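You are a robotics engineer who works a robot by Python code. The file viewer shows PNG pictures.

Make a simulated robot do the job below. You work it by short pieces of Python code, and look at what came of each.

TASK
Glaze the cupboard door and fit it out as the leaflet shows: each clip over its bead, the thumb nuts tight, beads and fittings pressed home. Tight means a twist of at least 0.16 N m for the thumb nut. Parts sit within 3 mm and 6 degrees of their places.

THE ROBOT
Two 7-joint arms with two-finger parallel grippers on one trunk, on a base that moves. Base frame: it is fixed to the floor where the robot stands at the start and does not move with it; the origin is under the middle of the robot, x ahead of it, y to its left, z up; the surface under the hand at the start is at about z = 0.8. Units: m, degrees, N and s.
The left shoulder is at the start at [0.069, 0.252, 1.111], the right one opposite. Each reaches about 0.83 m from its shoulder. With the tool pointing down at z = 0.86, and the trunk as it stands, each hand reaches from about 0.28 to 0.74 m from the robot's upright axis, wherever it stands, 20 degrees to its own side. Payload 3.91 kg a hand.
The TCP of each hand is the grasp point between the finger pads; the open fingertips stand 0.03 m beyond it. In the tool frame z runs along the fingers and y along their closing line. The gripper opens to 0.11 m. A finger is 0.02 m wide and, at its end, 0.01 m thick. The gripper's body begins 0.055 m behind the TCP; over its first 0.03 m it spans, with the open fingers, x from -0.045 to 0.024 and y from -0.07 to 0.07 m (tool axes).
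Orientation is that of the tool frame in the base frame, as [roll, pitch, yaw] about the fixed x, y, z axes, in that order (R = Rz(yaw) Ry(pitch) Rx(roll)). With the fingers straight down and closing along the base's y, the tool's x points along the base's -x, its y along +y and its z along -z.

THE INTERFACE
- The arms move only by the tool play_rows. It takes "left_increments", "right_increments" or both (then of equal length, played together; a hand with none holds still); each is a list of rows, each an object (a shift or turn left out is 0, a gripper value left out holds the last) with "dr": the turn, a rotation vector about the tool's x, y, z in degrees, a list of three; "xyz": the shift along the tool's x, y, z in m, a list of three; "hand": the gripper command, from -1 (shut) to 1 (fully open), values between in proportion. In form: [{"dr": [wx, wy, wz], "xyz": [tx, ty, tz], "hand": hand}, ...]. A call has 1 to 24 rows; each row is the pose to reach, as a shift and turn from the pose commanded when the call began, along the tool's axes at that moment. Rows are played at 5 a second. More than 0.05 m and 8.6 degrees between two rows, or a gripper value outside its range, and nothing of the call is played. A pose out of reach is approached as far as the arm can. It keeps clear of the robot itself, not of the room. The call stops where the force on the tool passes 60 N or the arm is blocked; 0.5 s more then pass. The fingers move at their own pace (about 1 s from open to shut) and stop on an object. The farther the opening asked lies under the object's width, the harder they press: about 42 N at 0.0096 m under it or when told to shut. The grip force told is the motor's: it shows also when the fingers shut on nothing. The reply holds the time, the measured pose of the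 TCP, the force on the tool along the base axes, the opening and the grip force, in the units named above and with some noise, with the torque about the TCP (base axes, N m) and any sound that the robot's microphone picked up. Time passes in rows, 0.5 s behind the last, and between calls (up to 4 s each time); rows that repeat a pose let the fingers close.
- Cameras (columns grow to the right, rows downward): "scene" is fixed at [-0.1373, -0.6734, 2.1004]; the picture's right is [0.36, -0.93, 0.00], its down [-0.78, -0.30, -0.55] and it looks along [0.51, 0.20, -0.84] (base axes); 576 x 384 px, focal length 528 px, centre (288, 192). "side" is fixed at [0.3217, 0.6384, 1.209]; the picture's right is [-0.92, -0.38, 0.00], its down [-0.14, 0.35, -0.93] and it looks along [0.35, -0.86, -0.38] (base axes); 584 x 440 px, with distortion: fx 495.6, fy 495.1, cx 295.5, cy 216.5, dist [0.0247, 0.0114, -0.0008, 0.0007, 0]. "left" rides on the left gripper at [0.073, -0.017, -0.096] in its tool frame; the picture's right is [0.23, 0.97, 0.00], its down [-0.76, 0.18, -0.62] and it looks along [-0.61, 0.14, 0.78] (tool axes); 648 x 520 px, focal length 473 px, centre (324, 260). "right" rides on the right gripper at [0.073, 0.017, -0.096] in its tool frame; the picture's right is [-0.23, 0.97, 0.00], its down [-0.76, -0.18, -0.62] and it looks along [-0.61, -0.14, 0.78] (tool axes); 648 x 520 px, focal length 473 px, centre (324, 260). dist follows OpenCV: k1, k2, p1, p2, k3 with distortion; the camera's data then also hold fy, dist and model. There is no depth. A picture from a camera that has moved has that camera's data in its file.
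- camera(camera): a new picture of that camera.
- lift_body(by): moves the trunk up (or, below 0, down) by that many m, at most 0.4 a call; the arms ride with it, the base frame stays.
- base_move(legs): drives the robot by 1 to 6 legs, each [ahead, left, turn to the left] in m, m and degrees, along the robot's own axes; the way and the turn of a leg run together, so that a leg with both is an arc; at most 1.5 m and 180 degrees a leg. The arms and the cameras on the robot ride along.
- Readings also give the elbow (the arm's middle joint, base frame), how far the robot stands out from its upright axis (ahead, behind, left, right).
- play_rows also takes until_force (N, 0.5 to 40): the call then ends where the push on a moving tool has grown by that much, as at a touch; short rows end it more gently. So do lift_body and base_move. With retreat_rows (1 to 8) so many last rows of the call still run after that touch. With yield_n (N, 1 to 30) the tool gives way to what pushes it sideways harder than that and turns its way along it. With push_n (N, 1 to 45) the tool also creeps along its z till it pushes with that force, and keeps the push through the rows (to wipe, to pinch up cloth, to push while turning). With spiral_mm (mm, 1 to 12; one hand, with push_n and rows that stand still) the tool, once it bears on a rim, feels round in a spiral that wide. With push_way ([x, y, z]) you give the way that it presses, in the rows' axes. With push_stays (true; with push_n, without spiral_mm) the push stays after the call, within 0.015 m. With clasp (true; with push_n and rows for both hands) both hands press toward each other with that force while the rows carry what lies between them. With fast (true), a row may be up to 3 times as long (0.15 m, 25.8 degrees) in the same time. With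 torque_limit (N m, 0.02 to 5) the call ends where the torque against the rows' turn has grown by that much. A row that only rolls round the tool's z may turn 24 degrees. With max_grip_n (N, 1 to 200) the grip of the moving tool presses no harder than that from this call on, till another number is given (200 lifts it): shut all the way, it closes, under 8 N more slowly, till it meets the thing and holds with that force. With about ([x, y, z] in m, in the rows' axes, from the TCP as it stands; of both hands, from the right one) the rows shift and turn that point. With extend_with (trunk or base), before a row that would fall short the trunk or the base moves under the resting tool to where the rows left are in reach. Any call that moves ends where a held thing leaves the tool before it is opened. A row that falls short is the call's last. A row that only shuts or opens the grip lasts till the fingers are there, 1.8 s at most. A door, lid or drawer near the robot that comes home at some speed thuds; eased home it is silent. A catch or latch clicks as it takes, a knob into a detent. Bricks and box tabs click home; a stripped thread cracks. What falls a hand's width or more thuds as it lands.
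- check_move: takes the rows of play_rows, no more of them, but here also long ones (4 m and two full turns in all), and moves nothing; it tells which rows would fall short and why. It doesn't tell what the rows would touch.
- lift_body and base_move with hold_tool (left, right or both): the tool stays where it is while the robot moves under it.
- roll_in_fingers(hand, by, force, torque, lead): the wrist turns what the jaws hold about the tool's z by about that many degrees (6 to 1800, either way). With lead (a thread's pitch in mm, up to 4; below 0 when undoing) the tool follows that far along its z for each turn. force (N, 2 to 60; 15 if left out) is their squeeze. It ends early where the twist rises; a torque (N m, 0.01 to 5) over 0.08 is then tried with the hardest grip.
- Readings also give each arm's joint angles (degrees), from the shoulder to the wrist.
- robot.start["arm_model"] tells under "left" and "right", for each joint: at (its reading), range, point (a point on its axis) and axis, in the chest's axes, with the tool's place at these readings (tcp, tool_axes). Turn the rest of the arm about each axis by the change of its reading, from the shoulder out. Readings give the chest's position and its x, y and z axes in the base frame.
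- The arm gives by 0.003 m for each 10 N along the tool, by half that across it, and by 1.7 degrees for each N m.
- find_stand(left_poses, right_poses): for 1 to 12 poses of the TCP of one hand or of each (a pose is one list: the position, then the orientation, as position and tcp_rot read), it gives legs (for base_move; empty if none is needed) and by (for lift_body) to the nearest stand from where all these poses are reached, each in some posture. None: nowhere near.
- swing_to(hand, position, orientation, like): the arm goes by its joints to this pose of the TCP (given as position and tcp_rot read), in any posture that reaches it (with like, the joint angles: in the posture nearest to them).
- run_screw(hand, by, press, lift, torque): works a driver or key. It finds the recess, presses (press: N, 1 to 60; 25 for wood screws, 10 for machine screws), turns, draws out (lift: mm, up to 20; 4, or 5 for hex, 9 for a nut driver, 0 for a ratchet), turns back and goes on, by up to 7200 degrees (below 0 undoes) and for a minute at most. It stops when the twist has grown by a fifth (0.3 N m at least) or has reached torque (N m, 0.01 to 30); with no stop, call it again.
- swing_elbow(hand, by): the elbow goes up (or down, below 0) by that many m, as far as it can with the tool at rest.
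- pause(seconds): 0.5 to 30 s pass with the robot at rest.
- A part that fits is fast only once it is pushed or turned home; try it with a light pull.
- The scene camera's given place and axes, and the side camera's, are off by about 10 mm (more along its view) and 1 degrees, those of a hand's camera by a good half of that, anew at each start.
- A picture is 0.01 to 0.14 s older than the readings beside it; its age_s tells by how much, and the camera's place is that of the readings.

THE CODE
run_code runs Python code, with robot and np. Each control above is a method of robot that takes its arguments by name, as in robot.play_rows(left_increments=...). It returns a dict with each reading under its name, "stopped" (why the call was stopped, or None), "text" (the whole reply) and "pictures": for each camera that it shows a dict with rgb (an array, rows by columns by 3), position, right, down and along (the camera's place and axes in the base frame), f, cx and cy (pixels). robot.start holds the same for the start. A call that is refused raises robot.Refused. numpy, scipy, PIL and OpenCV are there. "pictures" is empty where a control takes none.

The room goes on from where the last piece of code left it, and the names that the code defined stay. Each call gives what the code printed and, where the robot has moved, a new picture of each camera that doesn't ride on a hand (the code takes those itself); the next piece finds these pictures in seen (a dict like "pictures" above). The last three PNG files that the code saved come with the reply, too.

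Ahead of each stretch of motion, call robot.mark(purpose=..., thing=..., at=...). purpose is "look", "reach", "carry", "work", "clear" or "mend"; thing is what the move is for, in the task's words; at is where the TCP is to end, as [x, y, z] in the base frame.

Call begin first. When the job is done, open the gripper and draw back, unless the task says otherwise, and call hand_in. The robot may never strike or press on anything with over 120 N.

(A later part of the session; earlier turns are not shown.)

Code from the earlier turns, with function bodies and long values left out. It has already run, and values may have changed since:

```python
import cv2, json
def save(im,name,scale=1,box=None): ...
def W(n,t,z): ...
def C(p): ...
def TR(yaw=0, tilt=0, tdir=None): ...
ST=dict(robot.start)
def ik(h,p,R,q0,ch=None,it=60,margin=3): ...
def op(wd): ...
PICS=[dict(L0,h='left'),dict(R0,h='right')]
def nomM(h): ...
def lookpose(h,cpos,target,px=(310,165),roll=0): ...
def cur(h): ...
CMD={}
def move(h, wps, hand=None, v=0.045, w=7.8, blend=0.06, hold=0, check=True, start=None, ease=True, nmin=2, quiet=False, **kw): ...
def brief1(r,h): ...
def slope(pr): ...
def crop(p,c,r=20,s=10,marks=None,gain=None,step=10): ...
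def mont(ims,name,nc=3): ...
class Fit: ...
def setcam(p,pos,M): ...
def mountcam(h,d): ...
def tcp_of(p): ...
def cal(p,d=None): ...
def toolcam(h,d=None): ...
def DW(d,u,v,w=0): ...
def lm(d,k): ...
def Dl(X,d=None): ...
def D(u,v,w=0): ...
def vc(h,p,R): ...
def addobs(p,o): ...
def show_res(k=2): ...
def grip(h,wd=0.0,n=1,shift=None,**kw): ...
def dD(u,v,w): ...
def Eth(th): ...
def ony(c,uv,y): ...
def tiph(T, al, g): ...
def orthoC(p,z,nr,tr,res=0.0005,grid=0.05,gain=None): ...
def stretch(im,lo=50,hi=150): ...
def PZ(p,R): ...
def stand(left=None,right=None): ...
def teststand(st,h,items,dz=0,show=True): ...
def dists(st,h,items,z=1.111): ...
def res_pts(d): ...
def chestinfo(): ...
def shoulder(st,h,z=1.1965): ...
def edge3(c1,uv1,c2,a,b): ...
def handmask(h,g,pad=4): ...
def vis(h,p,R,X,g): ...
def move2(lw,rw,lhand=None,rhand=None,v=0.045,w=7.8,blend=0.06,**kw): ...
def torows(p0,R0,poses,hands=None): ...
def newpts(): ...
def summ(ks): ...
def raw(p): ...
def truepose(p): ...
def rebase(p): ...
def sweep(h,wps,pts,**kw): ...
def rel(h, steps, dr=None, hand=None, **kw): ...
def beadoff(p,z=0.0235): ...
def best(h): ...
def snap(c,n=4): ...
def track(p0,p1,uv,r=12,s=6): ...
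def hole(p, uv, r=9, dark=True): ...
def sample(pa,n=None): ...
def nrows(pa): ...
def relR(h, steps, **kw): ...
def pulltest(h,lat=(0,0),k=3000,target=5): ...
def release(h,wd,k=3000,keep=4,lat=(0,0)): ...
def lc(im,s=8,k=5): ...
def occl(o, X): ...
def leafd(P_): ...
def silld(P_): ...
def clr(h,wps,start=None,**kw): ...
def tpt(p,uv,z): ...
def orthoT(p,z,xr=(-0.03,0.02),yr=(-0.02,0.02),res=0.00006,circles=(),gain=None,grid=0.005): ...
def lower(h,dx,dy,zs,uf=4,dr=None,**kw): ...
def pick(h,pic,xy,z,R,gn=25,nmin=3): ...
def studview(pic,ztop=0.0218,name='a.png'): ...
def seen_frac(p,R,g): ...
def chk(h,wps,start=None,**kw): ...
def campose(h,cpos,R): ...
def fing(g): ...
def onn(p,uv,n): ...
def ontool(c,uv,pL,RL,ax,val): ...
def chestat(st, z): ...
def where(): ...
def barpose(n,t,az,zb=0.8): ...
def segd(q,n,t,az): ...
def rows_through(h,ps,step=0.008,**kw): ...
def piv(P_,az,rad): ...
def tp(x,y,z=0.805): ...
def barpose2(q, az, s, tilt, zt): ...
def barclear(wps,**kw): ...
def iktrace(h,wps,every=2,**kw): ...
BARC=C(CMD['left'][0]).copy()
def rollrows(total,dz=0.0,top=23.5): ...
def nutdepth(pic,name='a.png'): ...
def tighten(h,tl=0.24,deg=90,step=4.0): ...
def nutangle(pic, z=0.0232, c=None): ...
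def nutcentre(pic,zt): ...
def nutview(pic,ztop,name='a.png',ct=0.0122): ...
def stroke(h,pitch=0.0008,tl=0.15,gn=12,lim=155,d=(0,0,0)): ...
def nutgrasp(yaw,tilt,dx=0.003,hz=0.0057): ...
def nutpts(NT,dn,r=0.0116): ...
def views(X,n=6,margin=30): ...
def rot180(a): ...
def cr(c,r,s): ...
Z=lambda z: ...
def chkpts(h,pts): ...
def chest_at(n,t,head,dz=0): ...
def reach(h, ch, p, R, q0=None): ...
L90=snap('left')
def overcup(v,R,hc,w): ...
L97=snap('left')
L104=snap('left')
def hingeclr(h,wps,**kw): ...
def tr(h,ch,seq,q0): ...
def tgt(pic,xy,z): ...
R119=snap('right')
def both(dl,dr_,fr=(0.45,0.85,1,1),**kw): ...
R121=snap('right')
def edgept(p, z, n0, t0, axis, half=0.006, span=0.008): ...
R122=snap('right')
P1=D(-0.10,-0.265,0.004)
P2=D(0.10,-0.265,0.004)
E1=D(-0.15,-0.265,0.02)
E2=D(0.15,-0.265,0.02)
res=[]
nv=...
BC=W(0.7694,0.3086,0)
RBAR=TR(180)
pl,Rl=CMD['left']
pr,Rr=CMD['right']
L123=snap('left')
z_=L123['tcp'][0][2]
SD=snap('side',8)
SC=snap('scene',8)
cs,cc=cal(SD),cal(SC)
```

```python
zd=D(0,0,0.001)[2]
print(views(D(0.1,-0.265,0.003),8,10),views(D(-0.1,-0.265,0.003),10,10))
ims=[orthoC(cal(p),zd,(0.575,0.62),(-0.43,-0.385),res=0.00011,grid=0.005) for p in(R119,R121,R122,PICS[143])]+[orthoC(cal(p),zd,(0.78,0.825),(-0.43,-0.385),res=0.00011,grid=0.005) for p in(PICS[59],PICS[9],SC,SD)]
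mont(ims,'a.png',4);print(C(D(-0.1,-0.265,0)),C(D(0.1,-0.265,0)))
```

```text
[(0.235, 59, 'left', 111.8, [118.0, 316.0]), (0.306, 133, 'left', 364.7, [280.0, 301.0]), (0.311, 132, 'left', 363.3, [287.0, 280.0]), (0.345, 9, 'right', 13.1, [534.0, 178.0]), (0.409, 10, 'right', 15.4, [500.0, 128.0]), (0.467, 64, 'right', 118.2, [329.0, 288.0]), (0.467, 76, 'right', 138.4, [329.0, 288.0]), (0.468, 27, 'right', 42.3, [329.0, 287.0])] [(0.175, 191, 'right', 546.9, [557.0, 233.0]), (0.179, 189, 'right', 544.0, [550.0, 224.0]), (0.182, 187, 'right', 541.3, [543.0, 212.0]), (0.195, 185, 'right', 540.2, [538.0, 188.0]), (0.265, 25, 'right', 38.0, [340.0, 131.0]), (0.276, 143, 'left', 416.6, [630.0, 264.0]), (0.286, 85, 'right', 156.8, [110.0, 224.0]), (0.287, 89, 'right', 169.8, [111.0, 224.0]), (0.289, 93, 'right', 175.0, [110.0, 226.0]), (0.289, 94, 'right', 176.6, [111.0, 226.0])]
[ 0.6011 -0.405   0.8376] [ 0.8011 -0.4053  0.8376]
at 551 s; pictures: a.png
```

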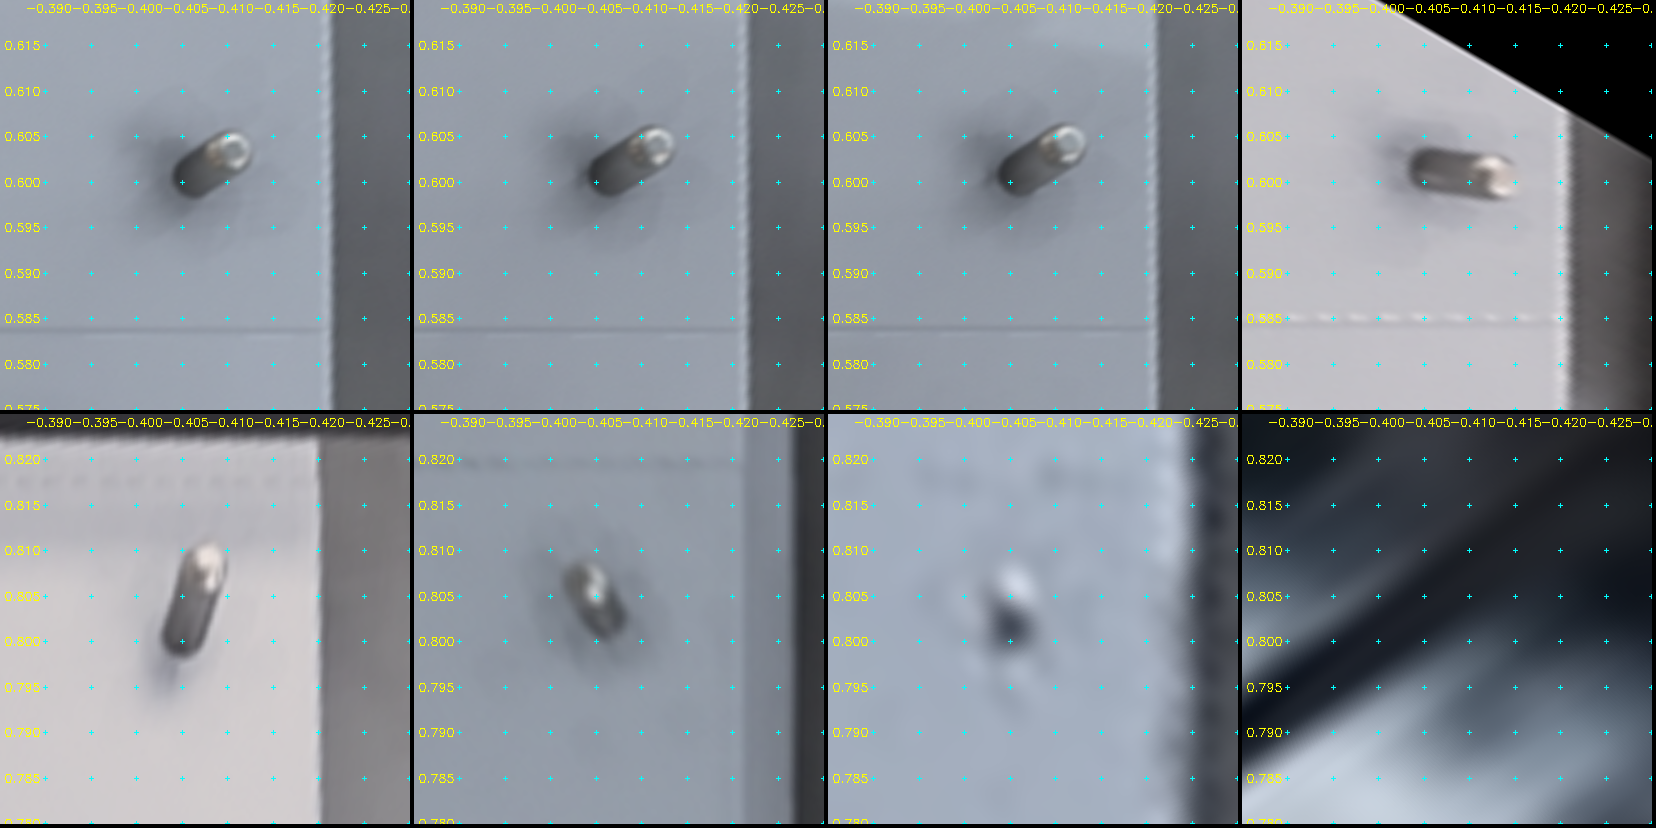

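```python
BC=W(0.7694,0.3089,0);RBAR=TR(180)
r=move('left',[(BC+Z(0.8345),RBAR)],hold=0,nmin=5)
r=grip('left',0.0,n=1,max_grip_n=42)
L124=snap('left');p1,R1=L124['tcp'];print(C(p1),C(CMD['left'][0]))
BB=R1.T@(W(0.7690,C(p1)[1],0.800)-p1);BAX=R1.T@W(1,0,0);print('bar bottom centre in tool',BB,'axis',BAX)
save(np.ascontiguousarray(np.rot90(orthoT(L124,p1[2]-0.8135,xr=(-0.06,0.05),yr=(-0.025,0.025),res=0.00008,gain='auto',grid=0.005))),'b.png')
```

```text
t 552.0 stopped: None | left C [0.769  0.3097 0.8352] rot [180.0, 0.5, -23.0] F(C) [-0.3  0.9 -0.5] T(C) [-0.06 -0.05  0.02] open 0.0354 0.0 q [88.7, 59.3, -51.2, 52.9, -109.2, 90.9, -6.0] chest [0.1085, -0.321, 1.1218]
  > left joints allow a turn about the tool's z of: [160.0, -180.0]
t 552.7 stopped: None | left C [0.7688 0.3093 0.8354] rot [-179.6, 0.0, -23.0] F(C) [ 0.7 -0.8  0.5] T(C) [-0.04  0.01 -0.04] open 0.0151 42.7 q [88.4, 59.7, -51.1, 53.9, -109.2, 90.5, -5.5] chest [0.1086, -0.321, 1.1218]
  > left joints allow a turn about the tool's z of: [160.0, -180.0]
[0.7689 0.3095 0.8349] [0.7694 0.3089 0.8345]
bar bottom centre in tool [0.0001 0.0002 0.0349] axis [ 1.     -0.0031  0.0003]
at 553 s; pictures: scene, side, b.png
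```

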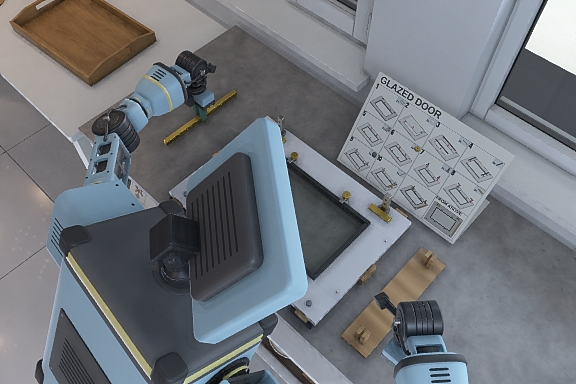

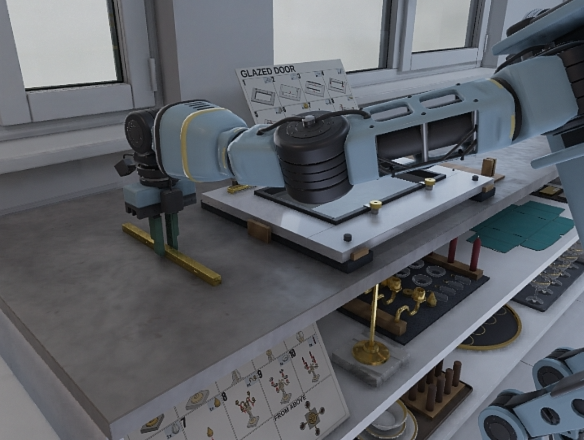

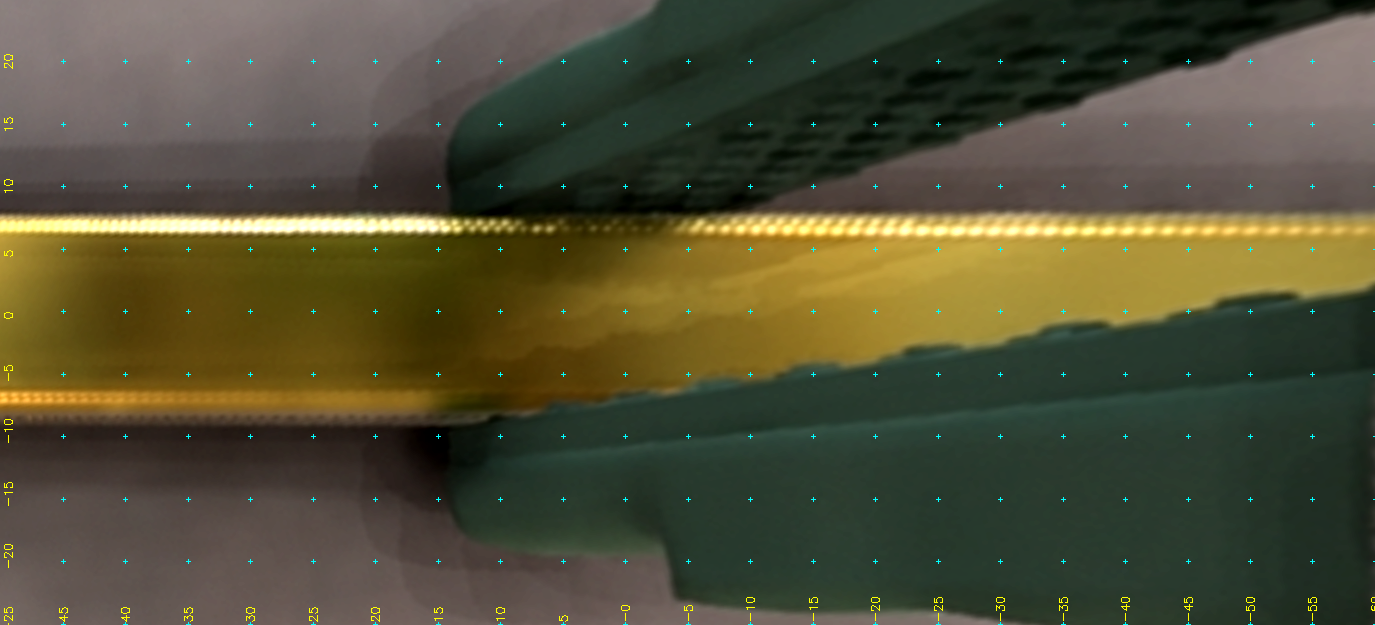

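```python
RBP=TR(180+0.05);p0,R0=CMD['left']
tg=W(0.7009,-0.406+0.038,0.9426)
wps=[(p0+W(-0.03,-0.01,0.11),R0),(W(0.69,0.05,0.965),RBP),(tg+W(-0.002,0.03,0.004),RBP),(tg,RBP)]
chk('left',wps);sweep('left',wps,[(0.15,0,0.035),(-0.15,0,0.035)])
robot.mark(purpose='carry',thing='brass bar',at=[float(x) for x in W(0.7009,-0.406,0.873)])
r=move('left',wps,hold=1)
L125=snap('left');p1,R1=L125['tcp'];print(C(p1),C(CMD['left'][0]));save(L125['rgb'],'a.png')
mont([orthoC(cal(L125),zd,(0.575,0.62),(-0.43,-0.385),res=0.00008,grid=0.005),orthoC(cal(L125),zd,(0.56,0.76),(-0.45,-0.33),res=0.00035,grid=0.02)],'b.png',2)
```

```text
left 20 rows: every row is in reach
0.23 [[0.913, 0.307, 0.825], [0.613, 0.307, 0.825]]
0.61 [[0.901, 0.302, 0.866], [0.601, 0.302, 0.866]]
1.03 [[0.888, 0.281, 0.901], [0.588, 0.281, 0.901]]
1.23 [[0.878, 0.241, 0.914], [0.578, 0.241, 0.914]]
1.4 [[0.87, 0.199, 0.918], [0.57, 0.199, 0.918]]
1.57 [[0.861, 0.157, 0.921], [0.561, 0.157, 0.921]]
1.74 [[0.853, 0.114, 0.925], [0.553, 0.114, 0.925]]
1.91 [[0.846, 0.072, 0.927], [0.546, 0.071, 0.927]]
2.06 [[0.842, 0.028, 0.928], [0.542, 0.028, 0.928]]
2.17 [[0.841, -0.015, 0.927], [0.541, -0.015, 0.927]]
2.28 [[0.842, -0.058, 0.925], [0.542, -0.059, 0.925]]
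2.39 [[0.843, -0.102, 0.923], [0.543, -0.102, 0.923]]
2.5 [[0.844, -0.145, 0.921], [0.544, -0.145, 0.921]]
2.61 [[0.845, -0.188, 0.919], [0.545, -0.189, 0.919]]
2.73 [[0.846, -0.232, 0.917], [0.546, -0.232, 0.917]]
2.84 [[0.847, -0.275, 0.915], [0.547, -0.275, 0.915]]
2.95 [[0.849, -0.318, 0.912], [0.549, -0.319, 0.912]]
3.36 [[0.85, -0.349, 0.91], [0.55, -0.349, 0.91]]
3.86 [[0.851, -0.364, 0.908], [0.551, -0.364, 0.908]]
4.0 [[0.851, -0.368, 0.908], [0.551, -0.368, 0.908]]
t 557.2 stopped: None | left C [ 0.7004 -0.3689  0.9412] rot [-179.8, 0.1, -23.0] F(C) [-0.4  0.4 -1.9] T(C) [0.01 0.01 0.  ] open 0.0151 42.2 q [115.3, -2.6, -81.5, 66.9, -96.5, 96.8, 74.4] chest [0.1078, -0.3205, 1.1238]
  > left joints allow a turn about the tool's z of: [240.0, -100.0]
[ 0.7004 -0.3691  0.9406] [ 0.7009 -0.368   0.9426]
at 557 s; pictures: scene, side, a.png, b.png
```

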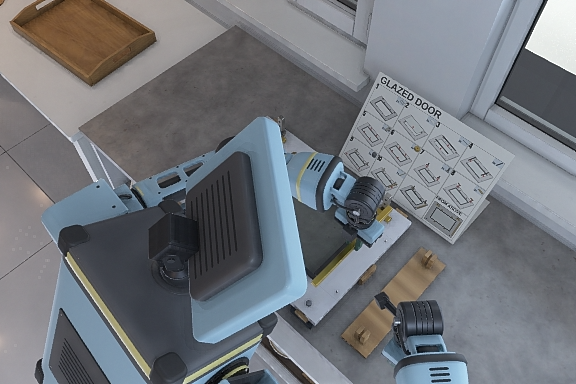

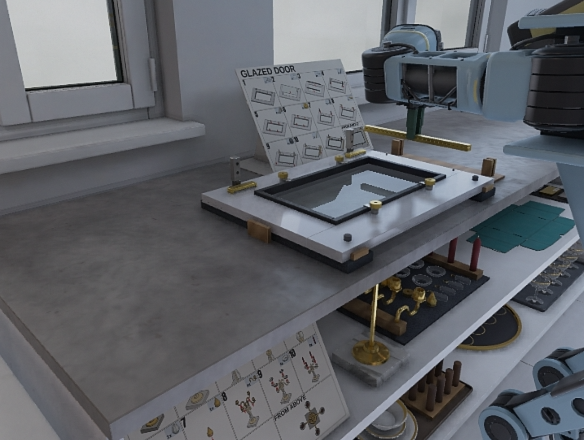

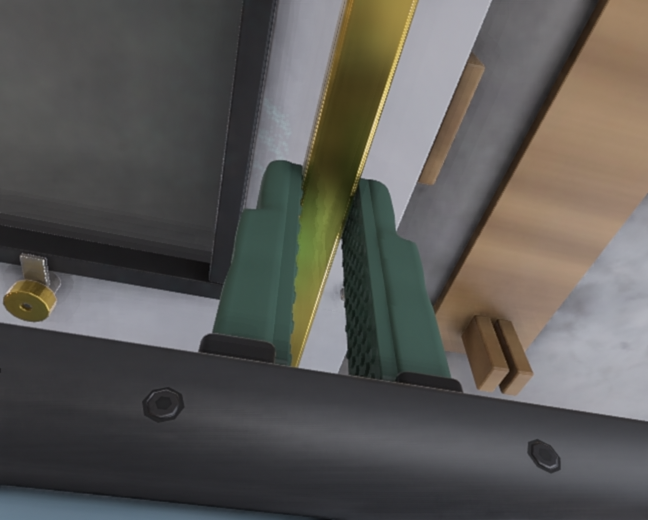

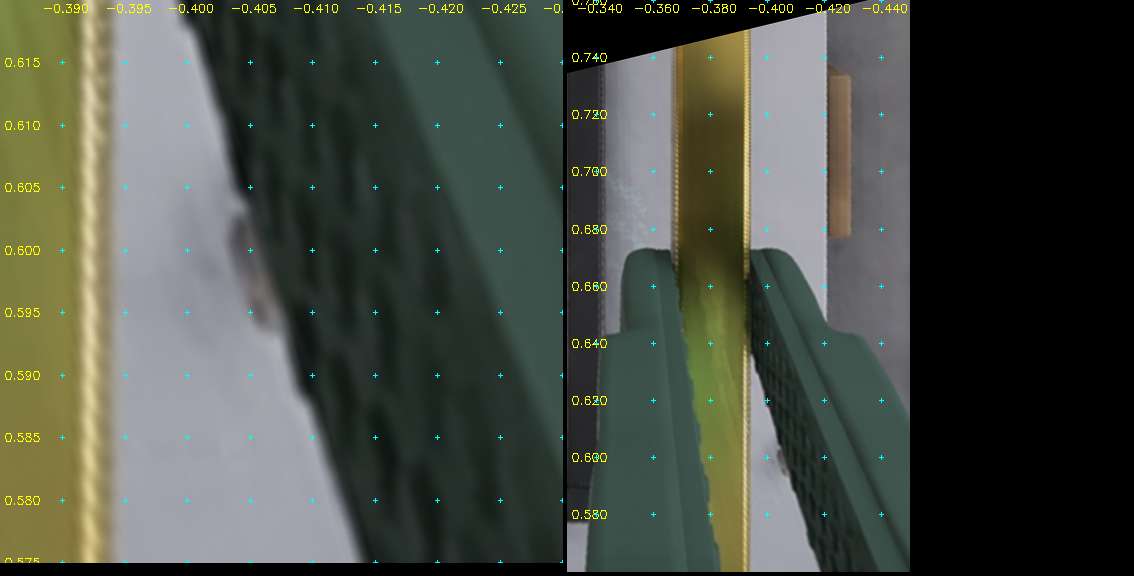

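```python
tg=W(0.7012,-0.4055,0.8868)
r=move('left',[(tg+Z(0.02),RBP),(tg,RBP)],hold=1)
L126=snap('left');p1,R1=L126['tcp'];print(C(p1),C(CMD['left'][0]),'bar bottom',C(p1+R1@BB),'axis',C(R1[:,0]))
c1,c2=cal(L125),cal(L126)
for c_ in(c1,c2): print('door edge t',[edgept(c_,zd,n_,-0.421,'t',span=0.003) for n_ in(0.655,0.665,0.74,0.745)],'chock n',[edgept(c_,zd-0.004,n_,-0.4265,'n',span=0.0015) for n_ in(0.677,0.733)])
mont([orthoC(c1,zd,(0.64,0.76),(-0.45,-0.37),res=0.00015,grid=0.01),orthoC(c2,zd,(0.64,0.76),(-0.45,-0.37),res=0.00015,grid=0.01),orthoC(c2,(p1+R1@BB)[2]+0.0135,(0.64,0.76),(-0.45,-0.37),res=0.00015,grid=0.01)],'b.png',3)
SD=snap('side',8);SC=snap('scene',8);mont([crop(SD,(435,165),r=65,s=6,gain='auto'),crop(SC,(355,255),r=65,s=6,gain='auto')],'a.png',2)
```

```text
t 558.2 stopped: None | left C [ 0.7025 -0.4061  0.885 ] rot [-179.8, 0.2, -23.1] F(C) [-0.8 -0.3 -0.7] T(C) [-0.    0.03  0.02] open 0.0151 42.2 q [111.0, -10.1, -84.9, 56.1, -99.8, 91.3, 71.3] chest [0.1079, -0.3204, 1.1238]
  > left joints allow a turn about the tool's z of: [240.0, -100.0]
[ 0.7019 -0.4059  0.8844] [ 0.7012 -0.4055  0.8868] bar bottom [ 0.7019 -0.406   0.8494] axis [ 1.     -0.0034 -0.0036]
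door edge t [(np.float64(-0.4207), 8.8), (np.float64(-0.4207), 9.1), (np.float64(-0.4207), 11.5), (np.float64(-0.4207), 11.0)] chock n [(np.float64(0.6748), 0.8), (np.float64(0.7328), 3.0)]
door edge t [(np.float64(-0.4169), 9.9), (np.float64(-0.4169), 11.4), (np.float64(-0.4174), 11.6), (np.float64(-0.4206), 10.9)] chock n [(np.float64(0.6787), 0.5), (np.float64(0.734), 2.6)]
at 558 s; pictures: scene, side, b.png, a.png
```

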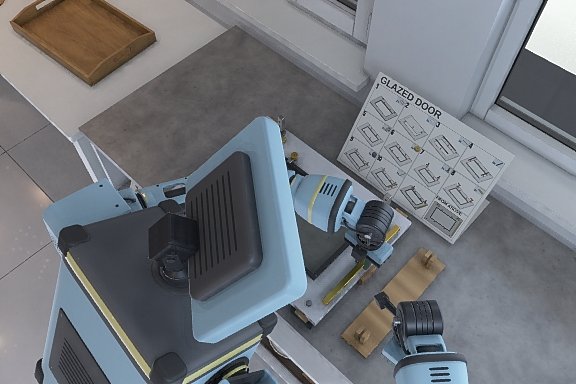

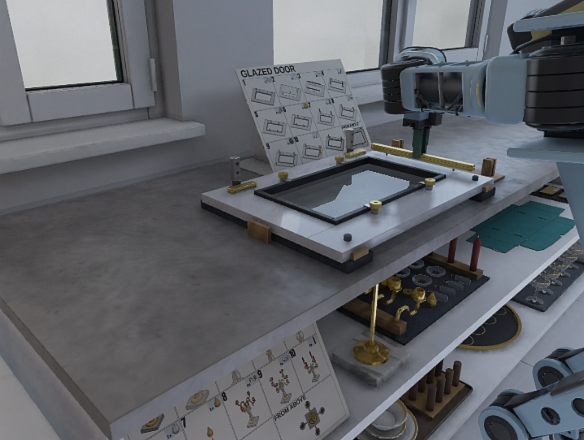

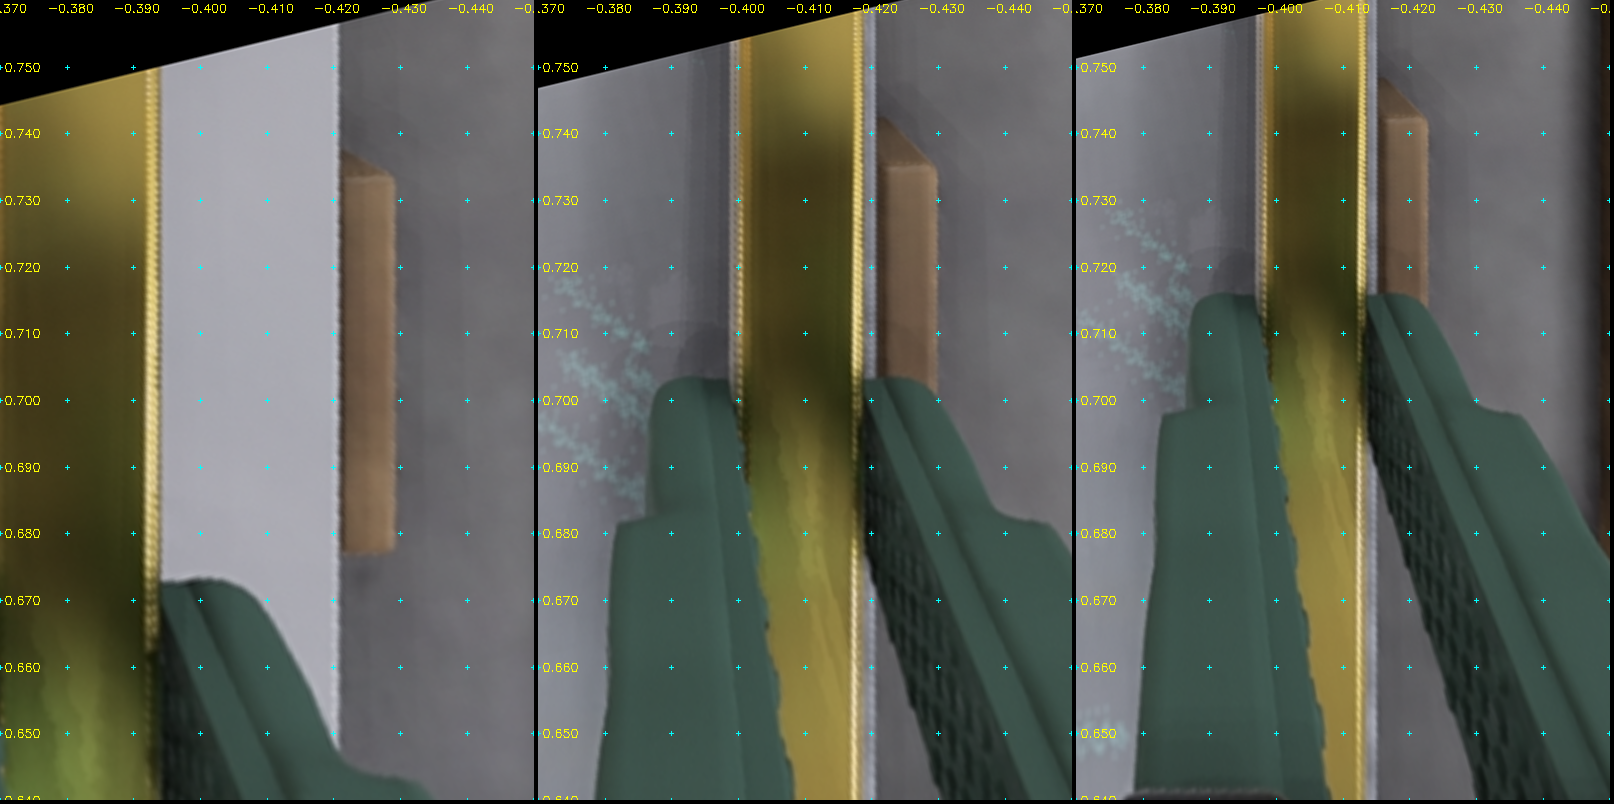

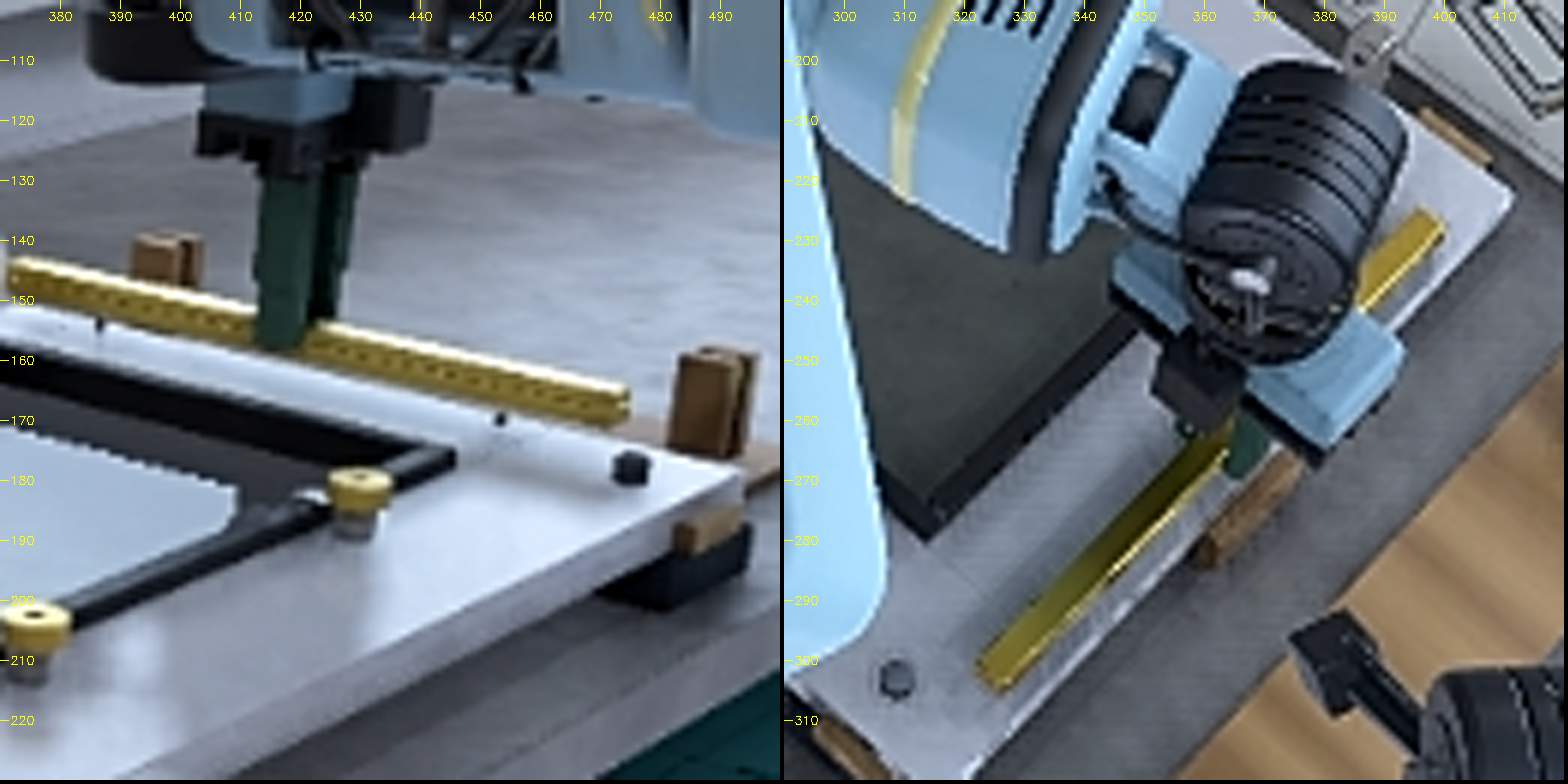

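```python
r=lower('left',-0.0002,0.0,[0.002,0.004,0.007,0.010,0.013,0.016],uf=5,dr=(0,-0.1,-0.15))
L127=snap('left');p1,R1=L127['tcp'];print(C(p1),'bar bottom',C(p1+R1@BB),'axis',C(R1[:,0]))
SD2=snap('side',8);mont([crop(SD2,(420,160),r=60,s=10,gain='auto')[300:900]],'a.png',1)
c2=cal(L127);mont([orthoC(c2,zd,(0.64,0.76),(-0.45,-0.37),res=0.00015,grid=0.01),orthoC(c2,(p1+R1@BB)[2]+0.0135,(0.64,0.76),(-0.45,-0.37),res=0.00015,grid=0.01)],'b.png',2)
```

```text
t 559.6 stopped: stopped in row 5 (left hand): the force on the tool changed by as much as was asked; the commanded pose now lies on the row's line, as far along as the tool got | left C [ 0.7027 -0.4053  0.8803] rot [-179.9, 0.1, -22.5] F(C) [ 0.6 -0.7 -0.6] T(C) [ 0.   -0.03 -0.11] open 0.0151 42.1 q [110.6, -10.0, -85.1, 56.1, -100.0, 90.9, 71.6] chest [0.1077, -0.3206, 1.1238]
  > left joints allow a turn about the tool's z of: [240.0, -100.0]
  > stopped in row 5 (left hand): the force on the tool changed by as much as was asked; the commanded pose now lies on the row's line, as far along as the tool got
   door-local [ 0.001  -0.2653  0.0422]
[ 0.7021 -0.4054  0.8798] bar bottom [ 0.7021 -0.4055  0.8449] axis [ 1.      0.0047 -0.0033]
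at 560 s; pictures: scene, side, a.png, b.png
```

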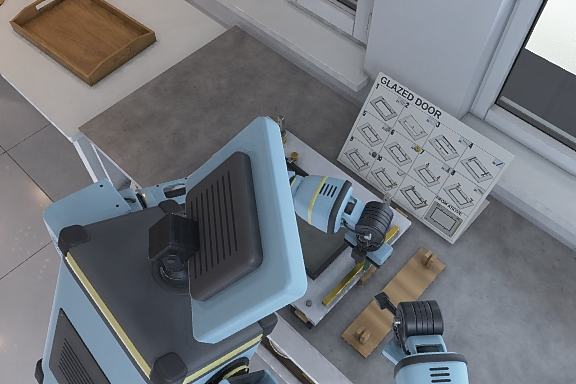

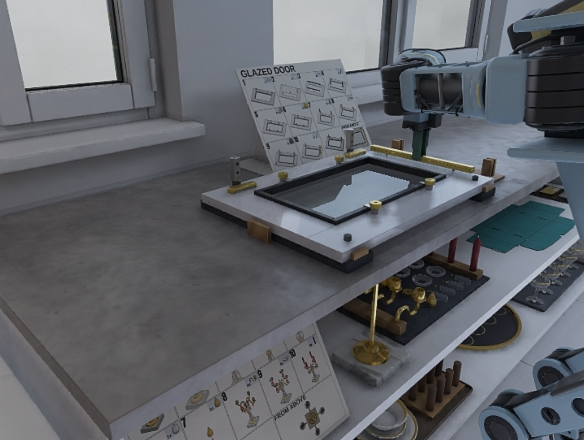

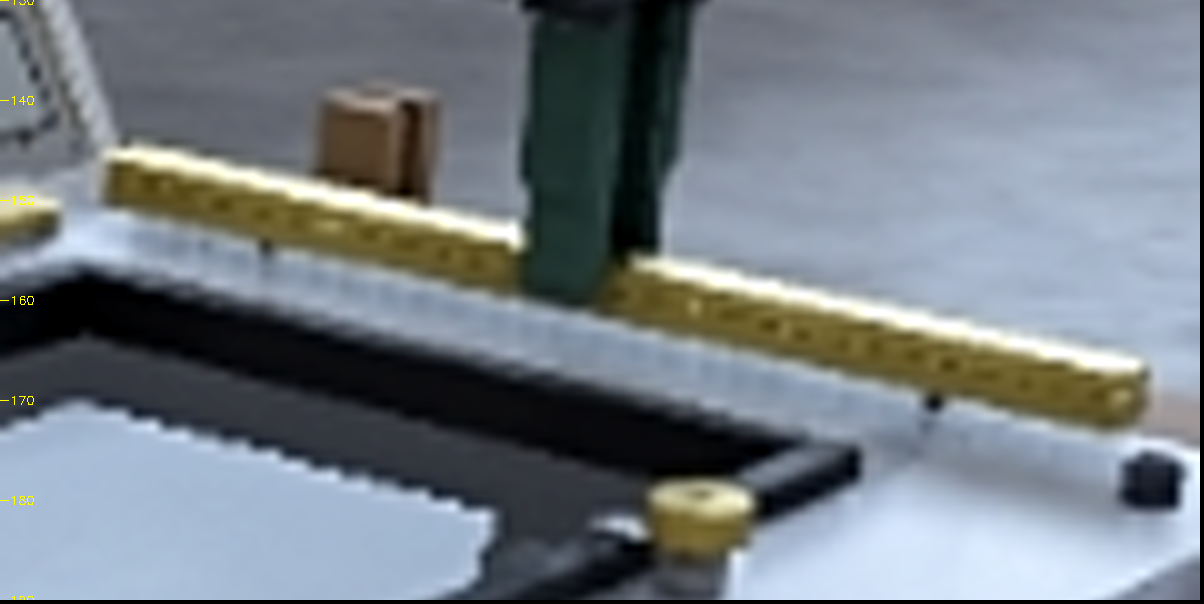

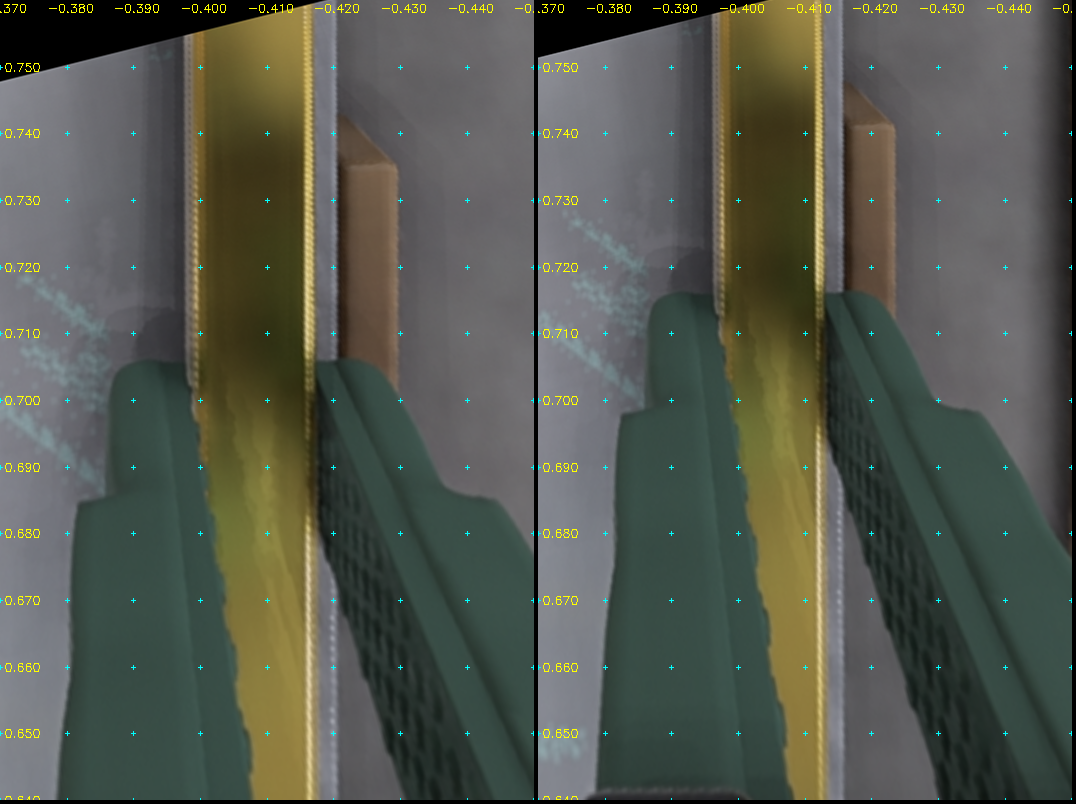

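```python
robot.mark(purpose='work',thing='brass bar',at=[float(x) for x in W(0.7015,-0.4058,0.873)])
s=(-0.0002,-0.0003)
r=rel('left',[s+(-0.001,),s+(-0.004,),s+(-0.007,),s+(-0.010,),s+(-0.012,),s+(-0.012,),s+(-0.012,)],dr=(0,0,-0.25))
L128=snap('left');p1,R1=L128['tcp'];print(C(p1),'bar bottom',C(p1+R1@BB),'axis',C(R1[:,0]))
SD2=snap('side',8);mont([crop(SD2,(420,160),r=60,s=10,gain='auto')[300:900]],'a.png',1)
```

```text
t 561.1 stopped: None | left C [ 0.7026 -0.4047  0.873 ] rot [-180.0, 0.0, -22.6] F(C) [ 3.1  0.1 11. ] T(C) [ 0.02 -0.08 -0.04] open 0.0151 42.4 q [110.1, -10.1, -85.5, 55.9, -100.4, 90.3, 71.5] chest [0.1075, -0.3201, 1.1239]
  > left joints allow a turn about the tool's z of: [240.0, -100.0]
  > heard: snap
   door-local [ 0.0016 -0.2646  0.0354]
[ 0.7025 -0.4048  0.8735] bar bottom [ 0.7026 -0.405   0.8385] axis [ 1.      0.0043 -0.0002]
at 561 s; pictures: scene, side, a.png
```

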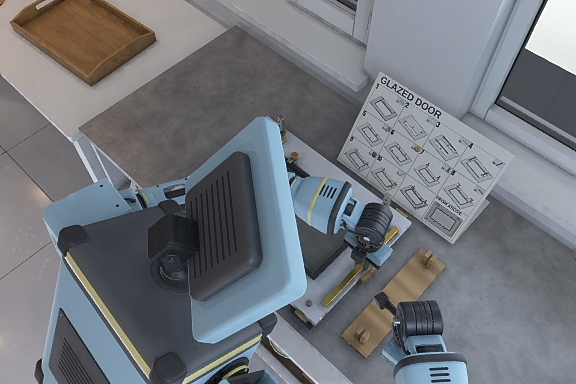

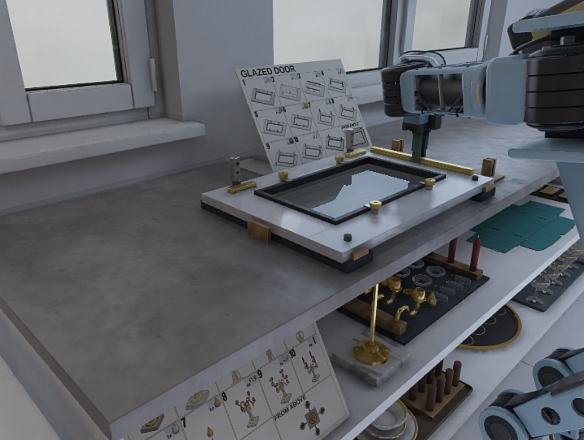

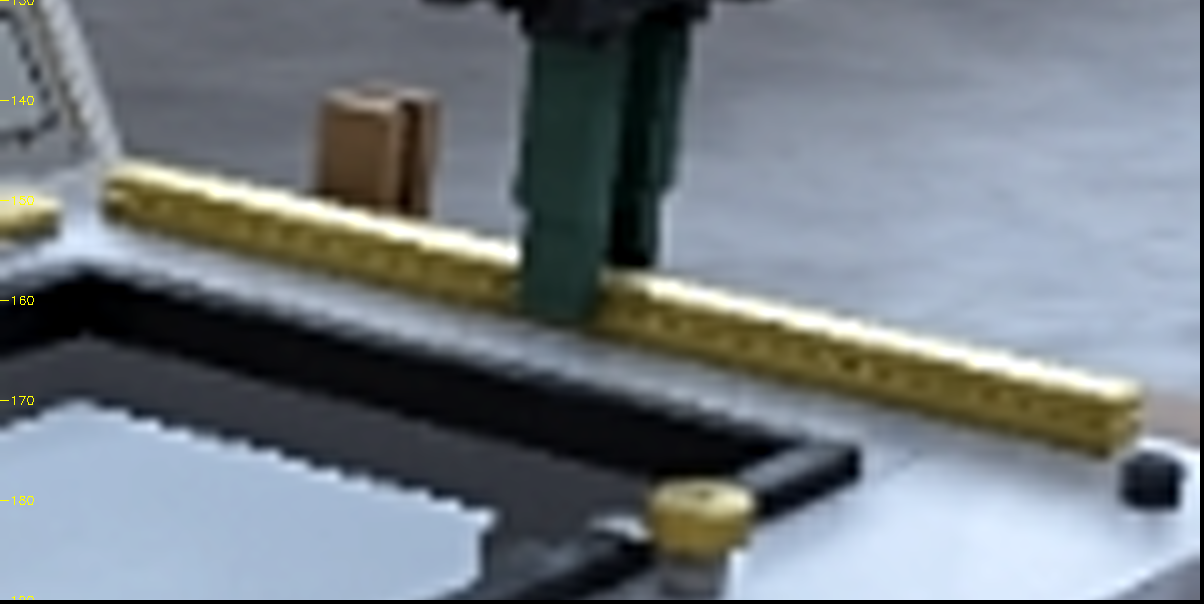

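```python
r=rel('left',[(0.0004,0,-0.003),(0.0006,0,-0.006),(0.0006,0,-0.006),(0.0006,0,-0.006)])
print(C(best('left')[0]))
robot.mark(purpose='clear',thing='brass bar',at=[float(x) for x in W(0.64,-0.18,1.02)])
up=max(0,(ST['left_contact_force'][2]-3.5)/2000)
r=rel('left',[(0,0,up*0.6),(0,0,up),(0,0,up)],hand=[None,None,0.036])
L129=snap('left');save(L129['rgb'],'a.png')
```

```text
t 562.0 stopped: None | left C [ 0.7027 -0.4048  0.873 ] rot [-180.0, 0.0, -22.6] F(C) [-0.5  3.3 25.2] T(C) [ 0.1   0.09 -0.02] open 0.0151 42.0 q [110.0, -10.3, -85.5, 55.3, -100.4, 90.3, 71.1] chest [0.107, -0.3212, 1.1243]
  > left joints allow a turn about the tool's z of: [240.0, -100.0]
   door-local [ 0.0016 -0.2647  0.0354]
[ 0.7025 -0.4049  0.8735]
t 562.9 stopped: None | left C [ 0.7013 -0.4064  0.8728] rot [-179.7, 0.2, -22.6] F(C) [-0.8 -0.3 -0.6] T(C) [ 0.01 -0.03 -0.02] open 0.0365 0.0 q [110.1, -10.5, -85.6, 55.2, -100.2, 90.6, 71.3] chest [0.1084, -0.3226, 1.1253]
  > left joints allow a turn about the tool's z of: [240.0, -100.0]
   door-local [ 0.0002 -0.2663  0.0352]
at 563 s; pictures: scene, side, a.png
```

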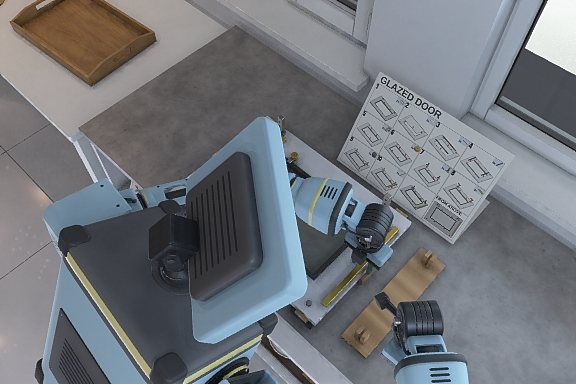

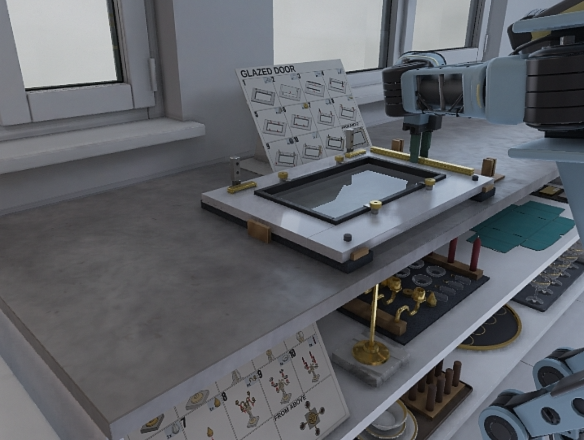

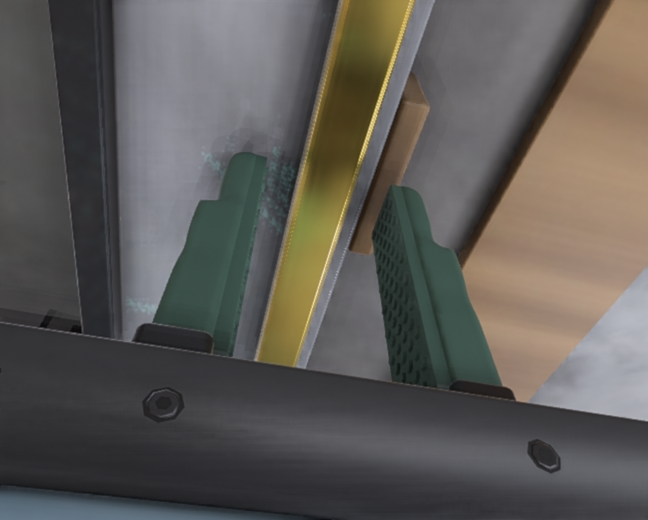

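```python
p0,R0=CMD['left']
wps=[(p0+Z(0.07),R0),(W(0.72,-0.15,1.06),TR(175))];chk('left',wps)
r=move('left',wps,hand=[(1.0,0.11)],hold=1)
L130=snap('left');SD3=snap('side',8);SC3=snap('scene',8)
save(cv2.resize(L130['rgb'],None,fx=2,fy=2,interpolation=cv2.INTER_CUBIC),'a.png')
save(cv2.resize(SD3['rgb'][110:290,185:510],None,fx=5,fy=5,interpolation=cv2.INTER_CUBIC),'b.png')
save(cv2.resize(SC3['rgb'][90:350,200:460],None,fx=4,fy=4,interpolation=cv2.INTER_CUBIC),'c.png')
```

```text
left 10 rows: every row is in reach
t 565.5 stopped: None | left C [ 0.7188 -0.1498  1.0615] rot [-179.9, 0.0, -27.6] F(C) [ 0.5 -0.4 -0.6] T(C) [0.05 0.01 0.03] open 0.1094 0.1 q [130.1, 31.2, -83.6, 90.2, -79.8, 102.4, 61.4] chest [0.1073, -0.3216, 1.1277]
  > left joints allow a turn about the tool's z of: [230.0, -110.0]
at 565 s; pictures: scene, side, a.png, b.png, c.png
```

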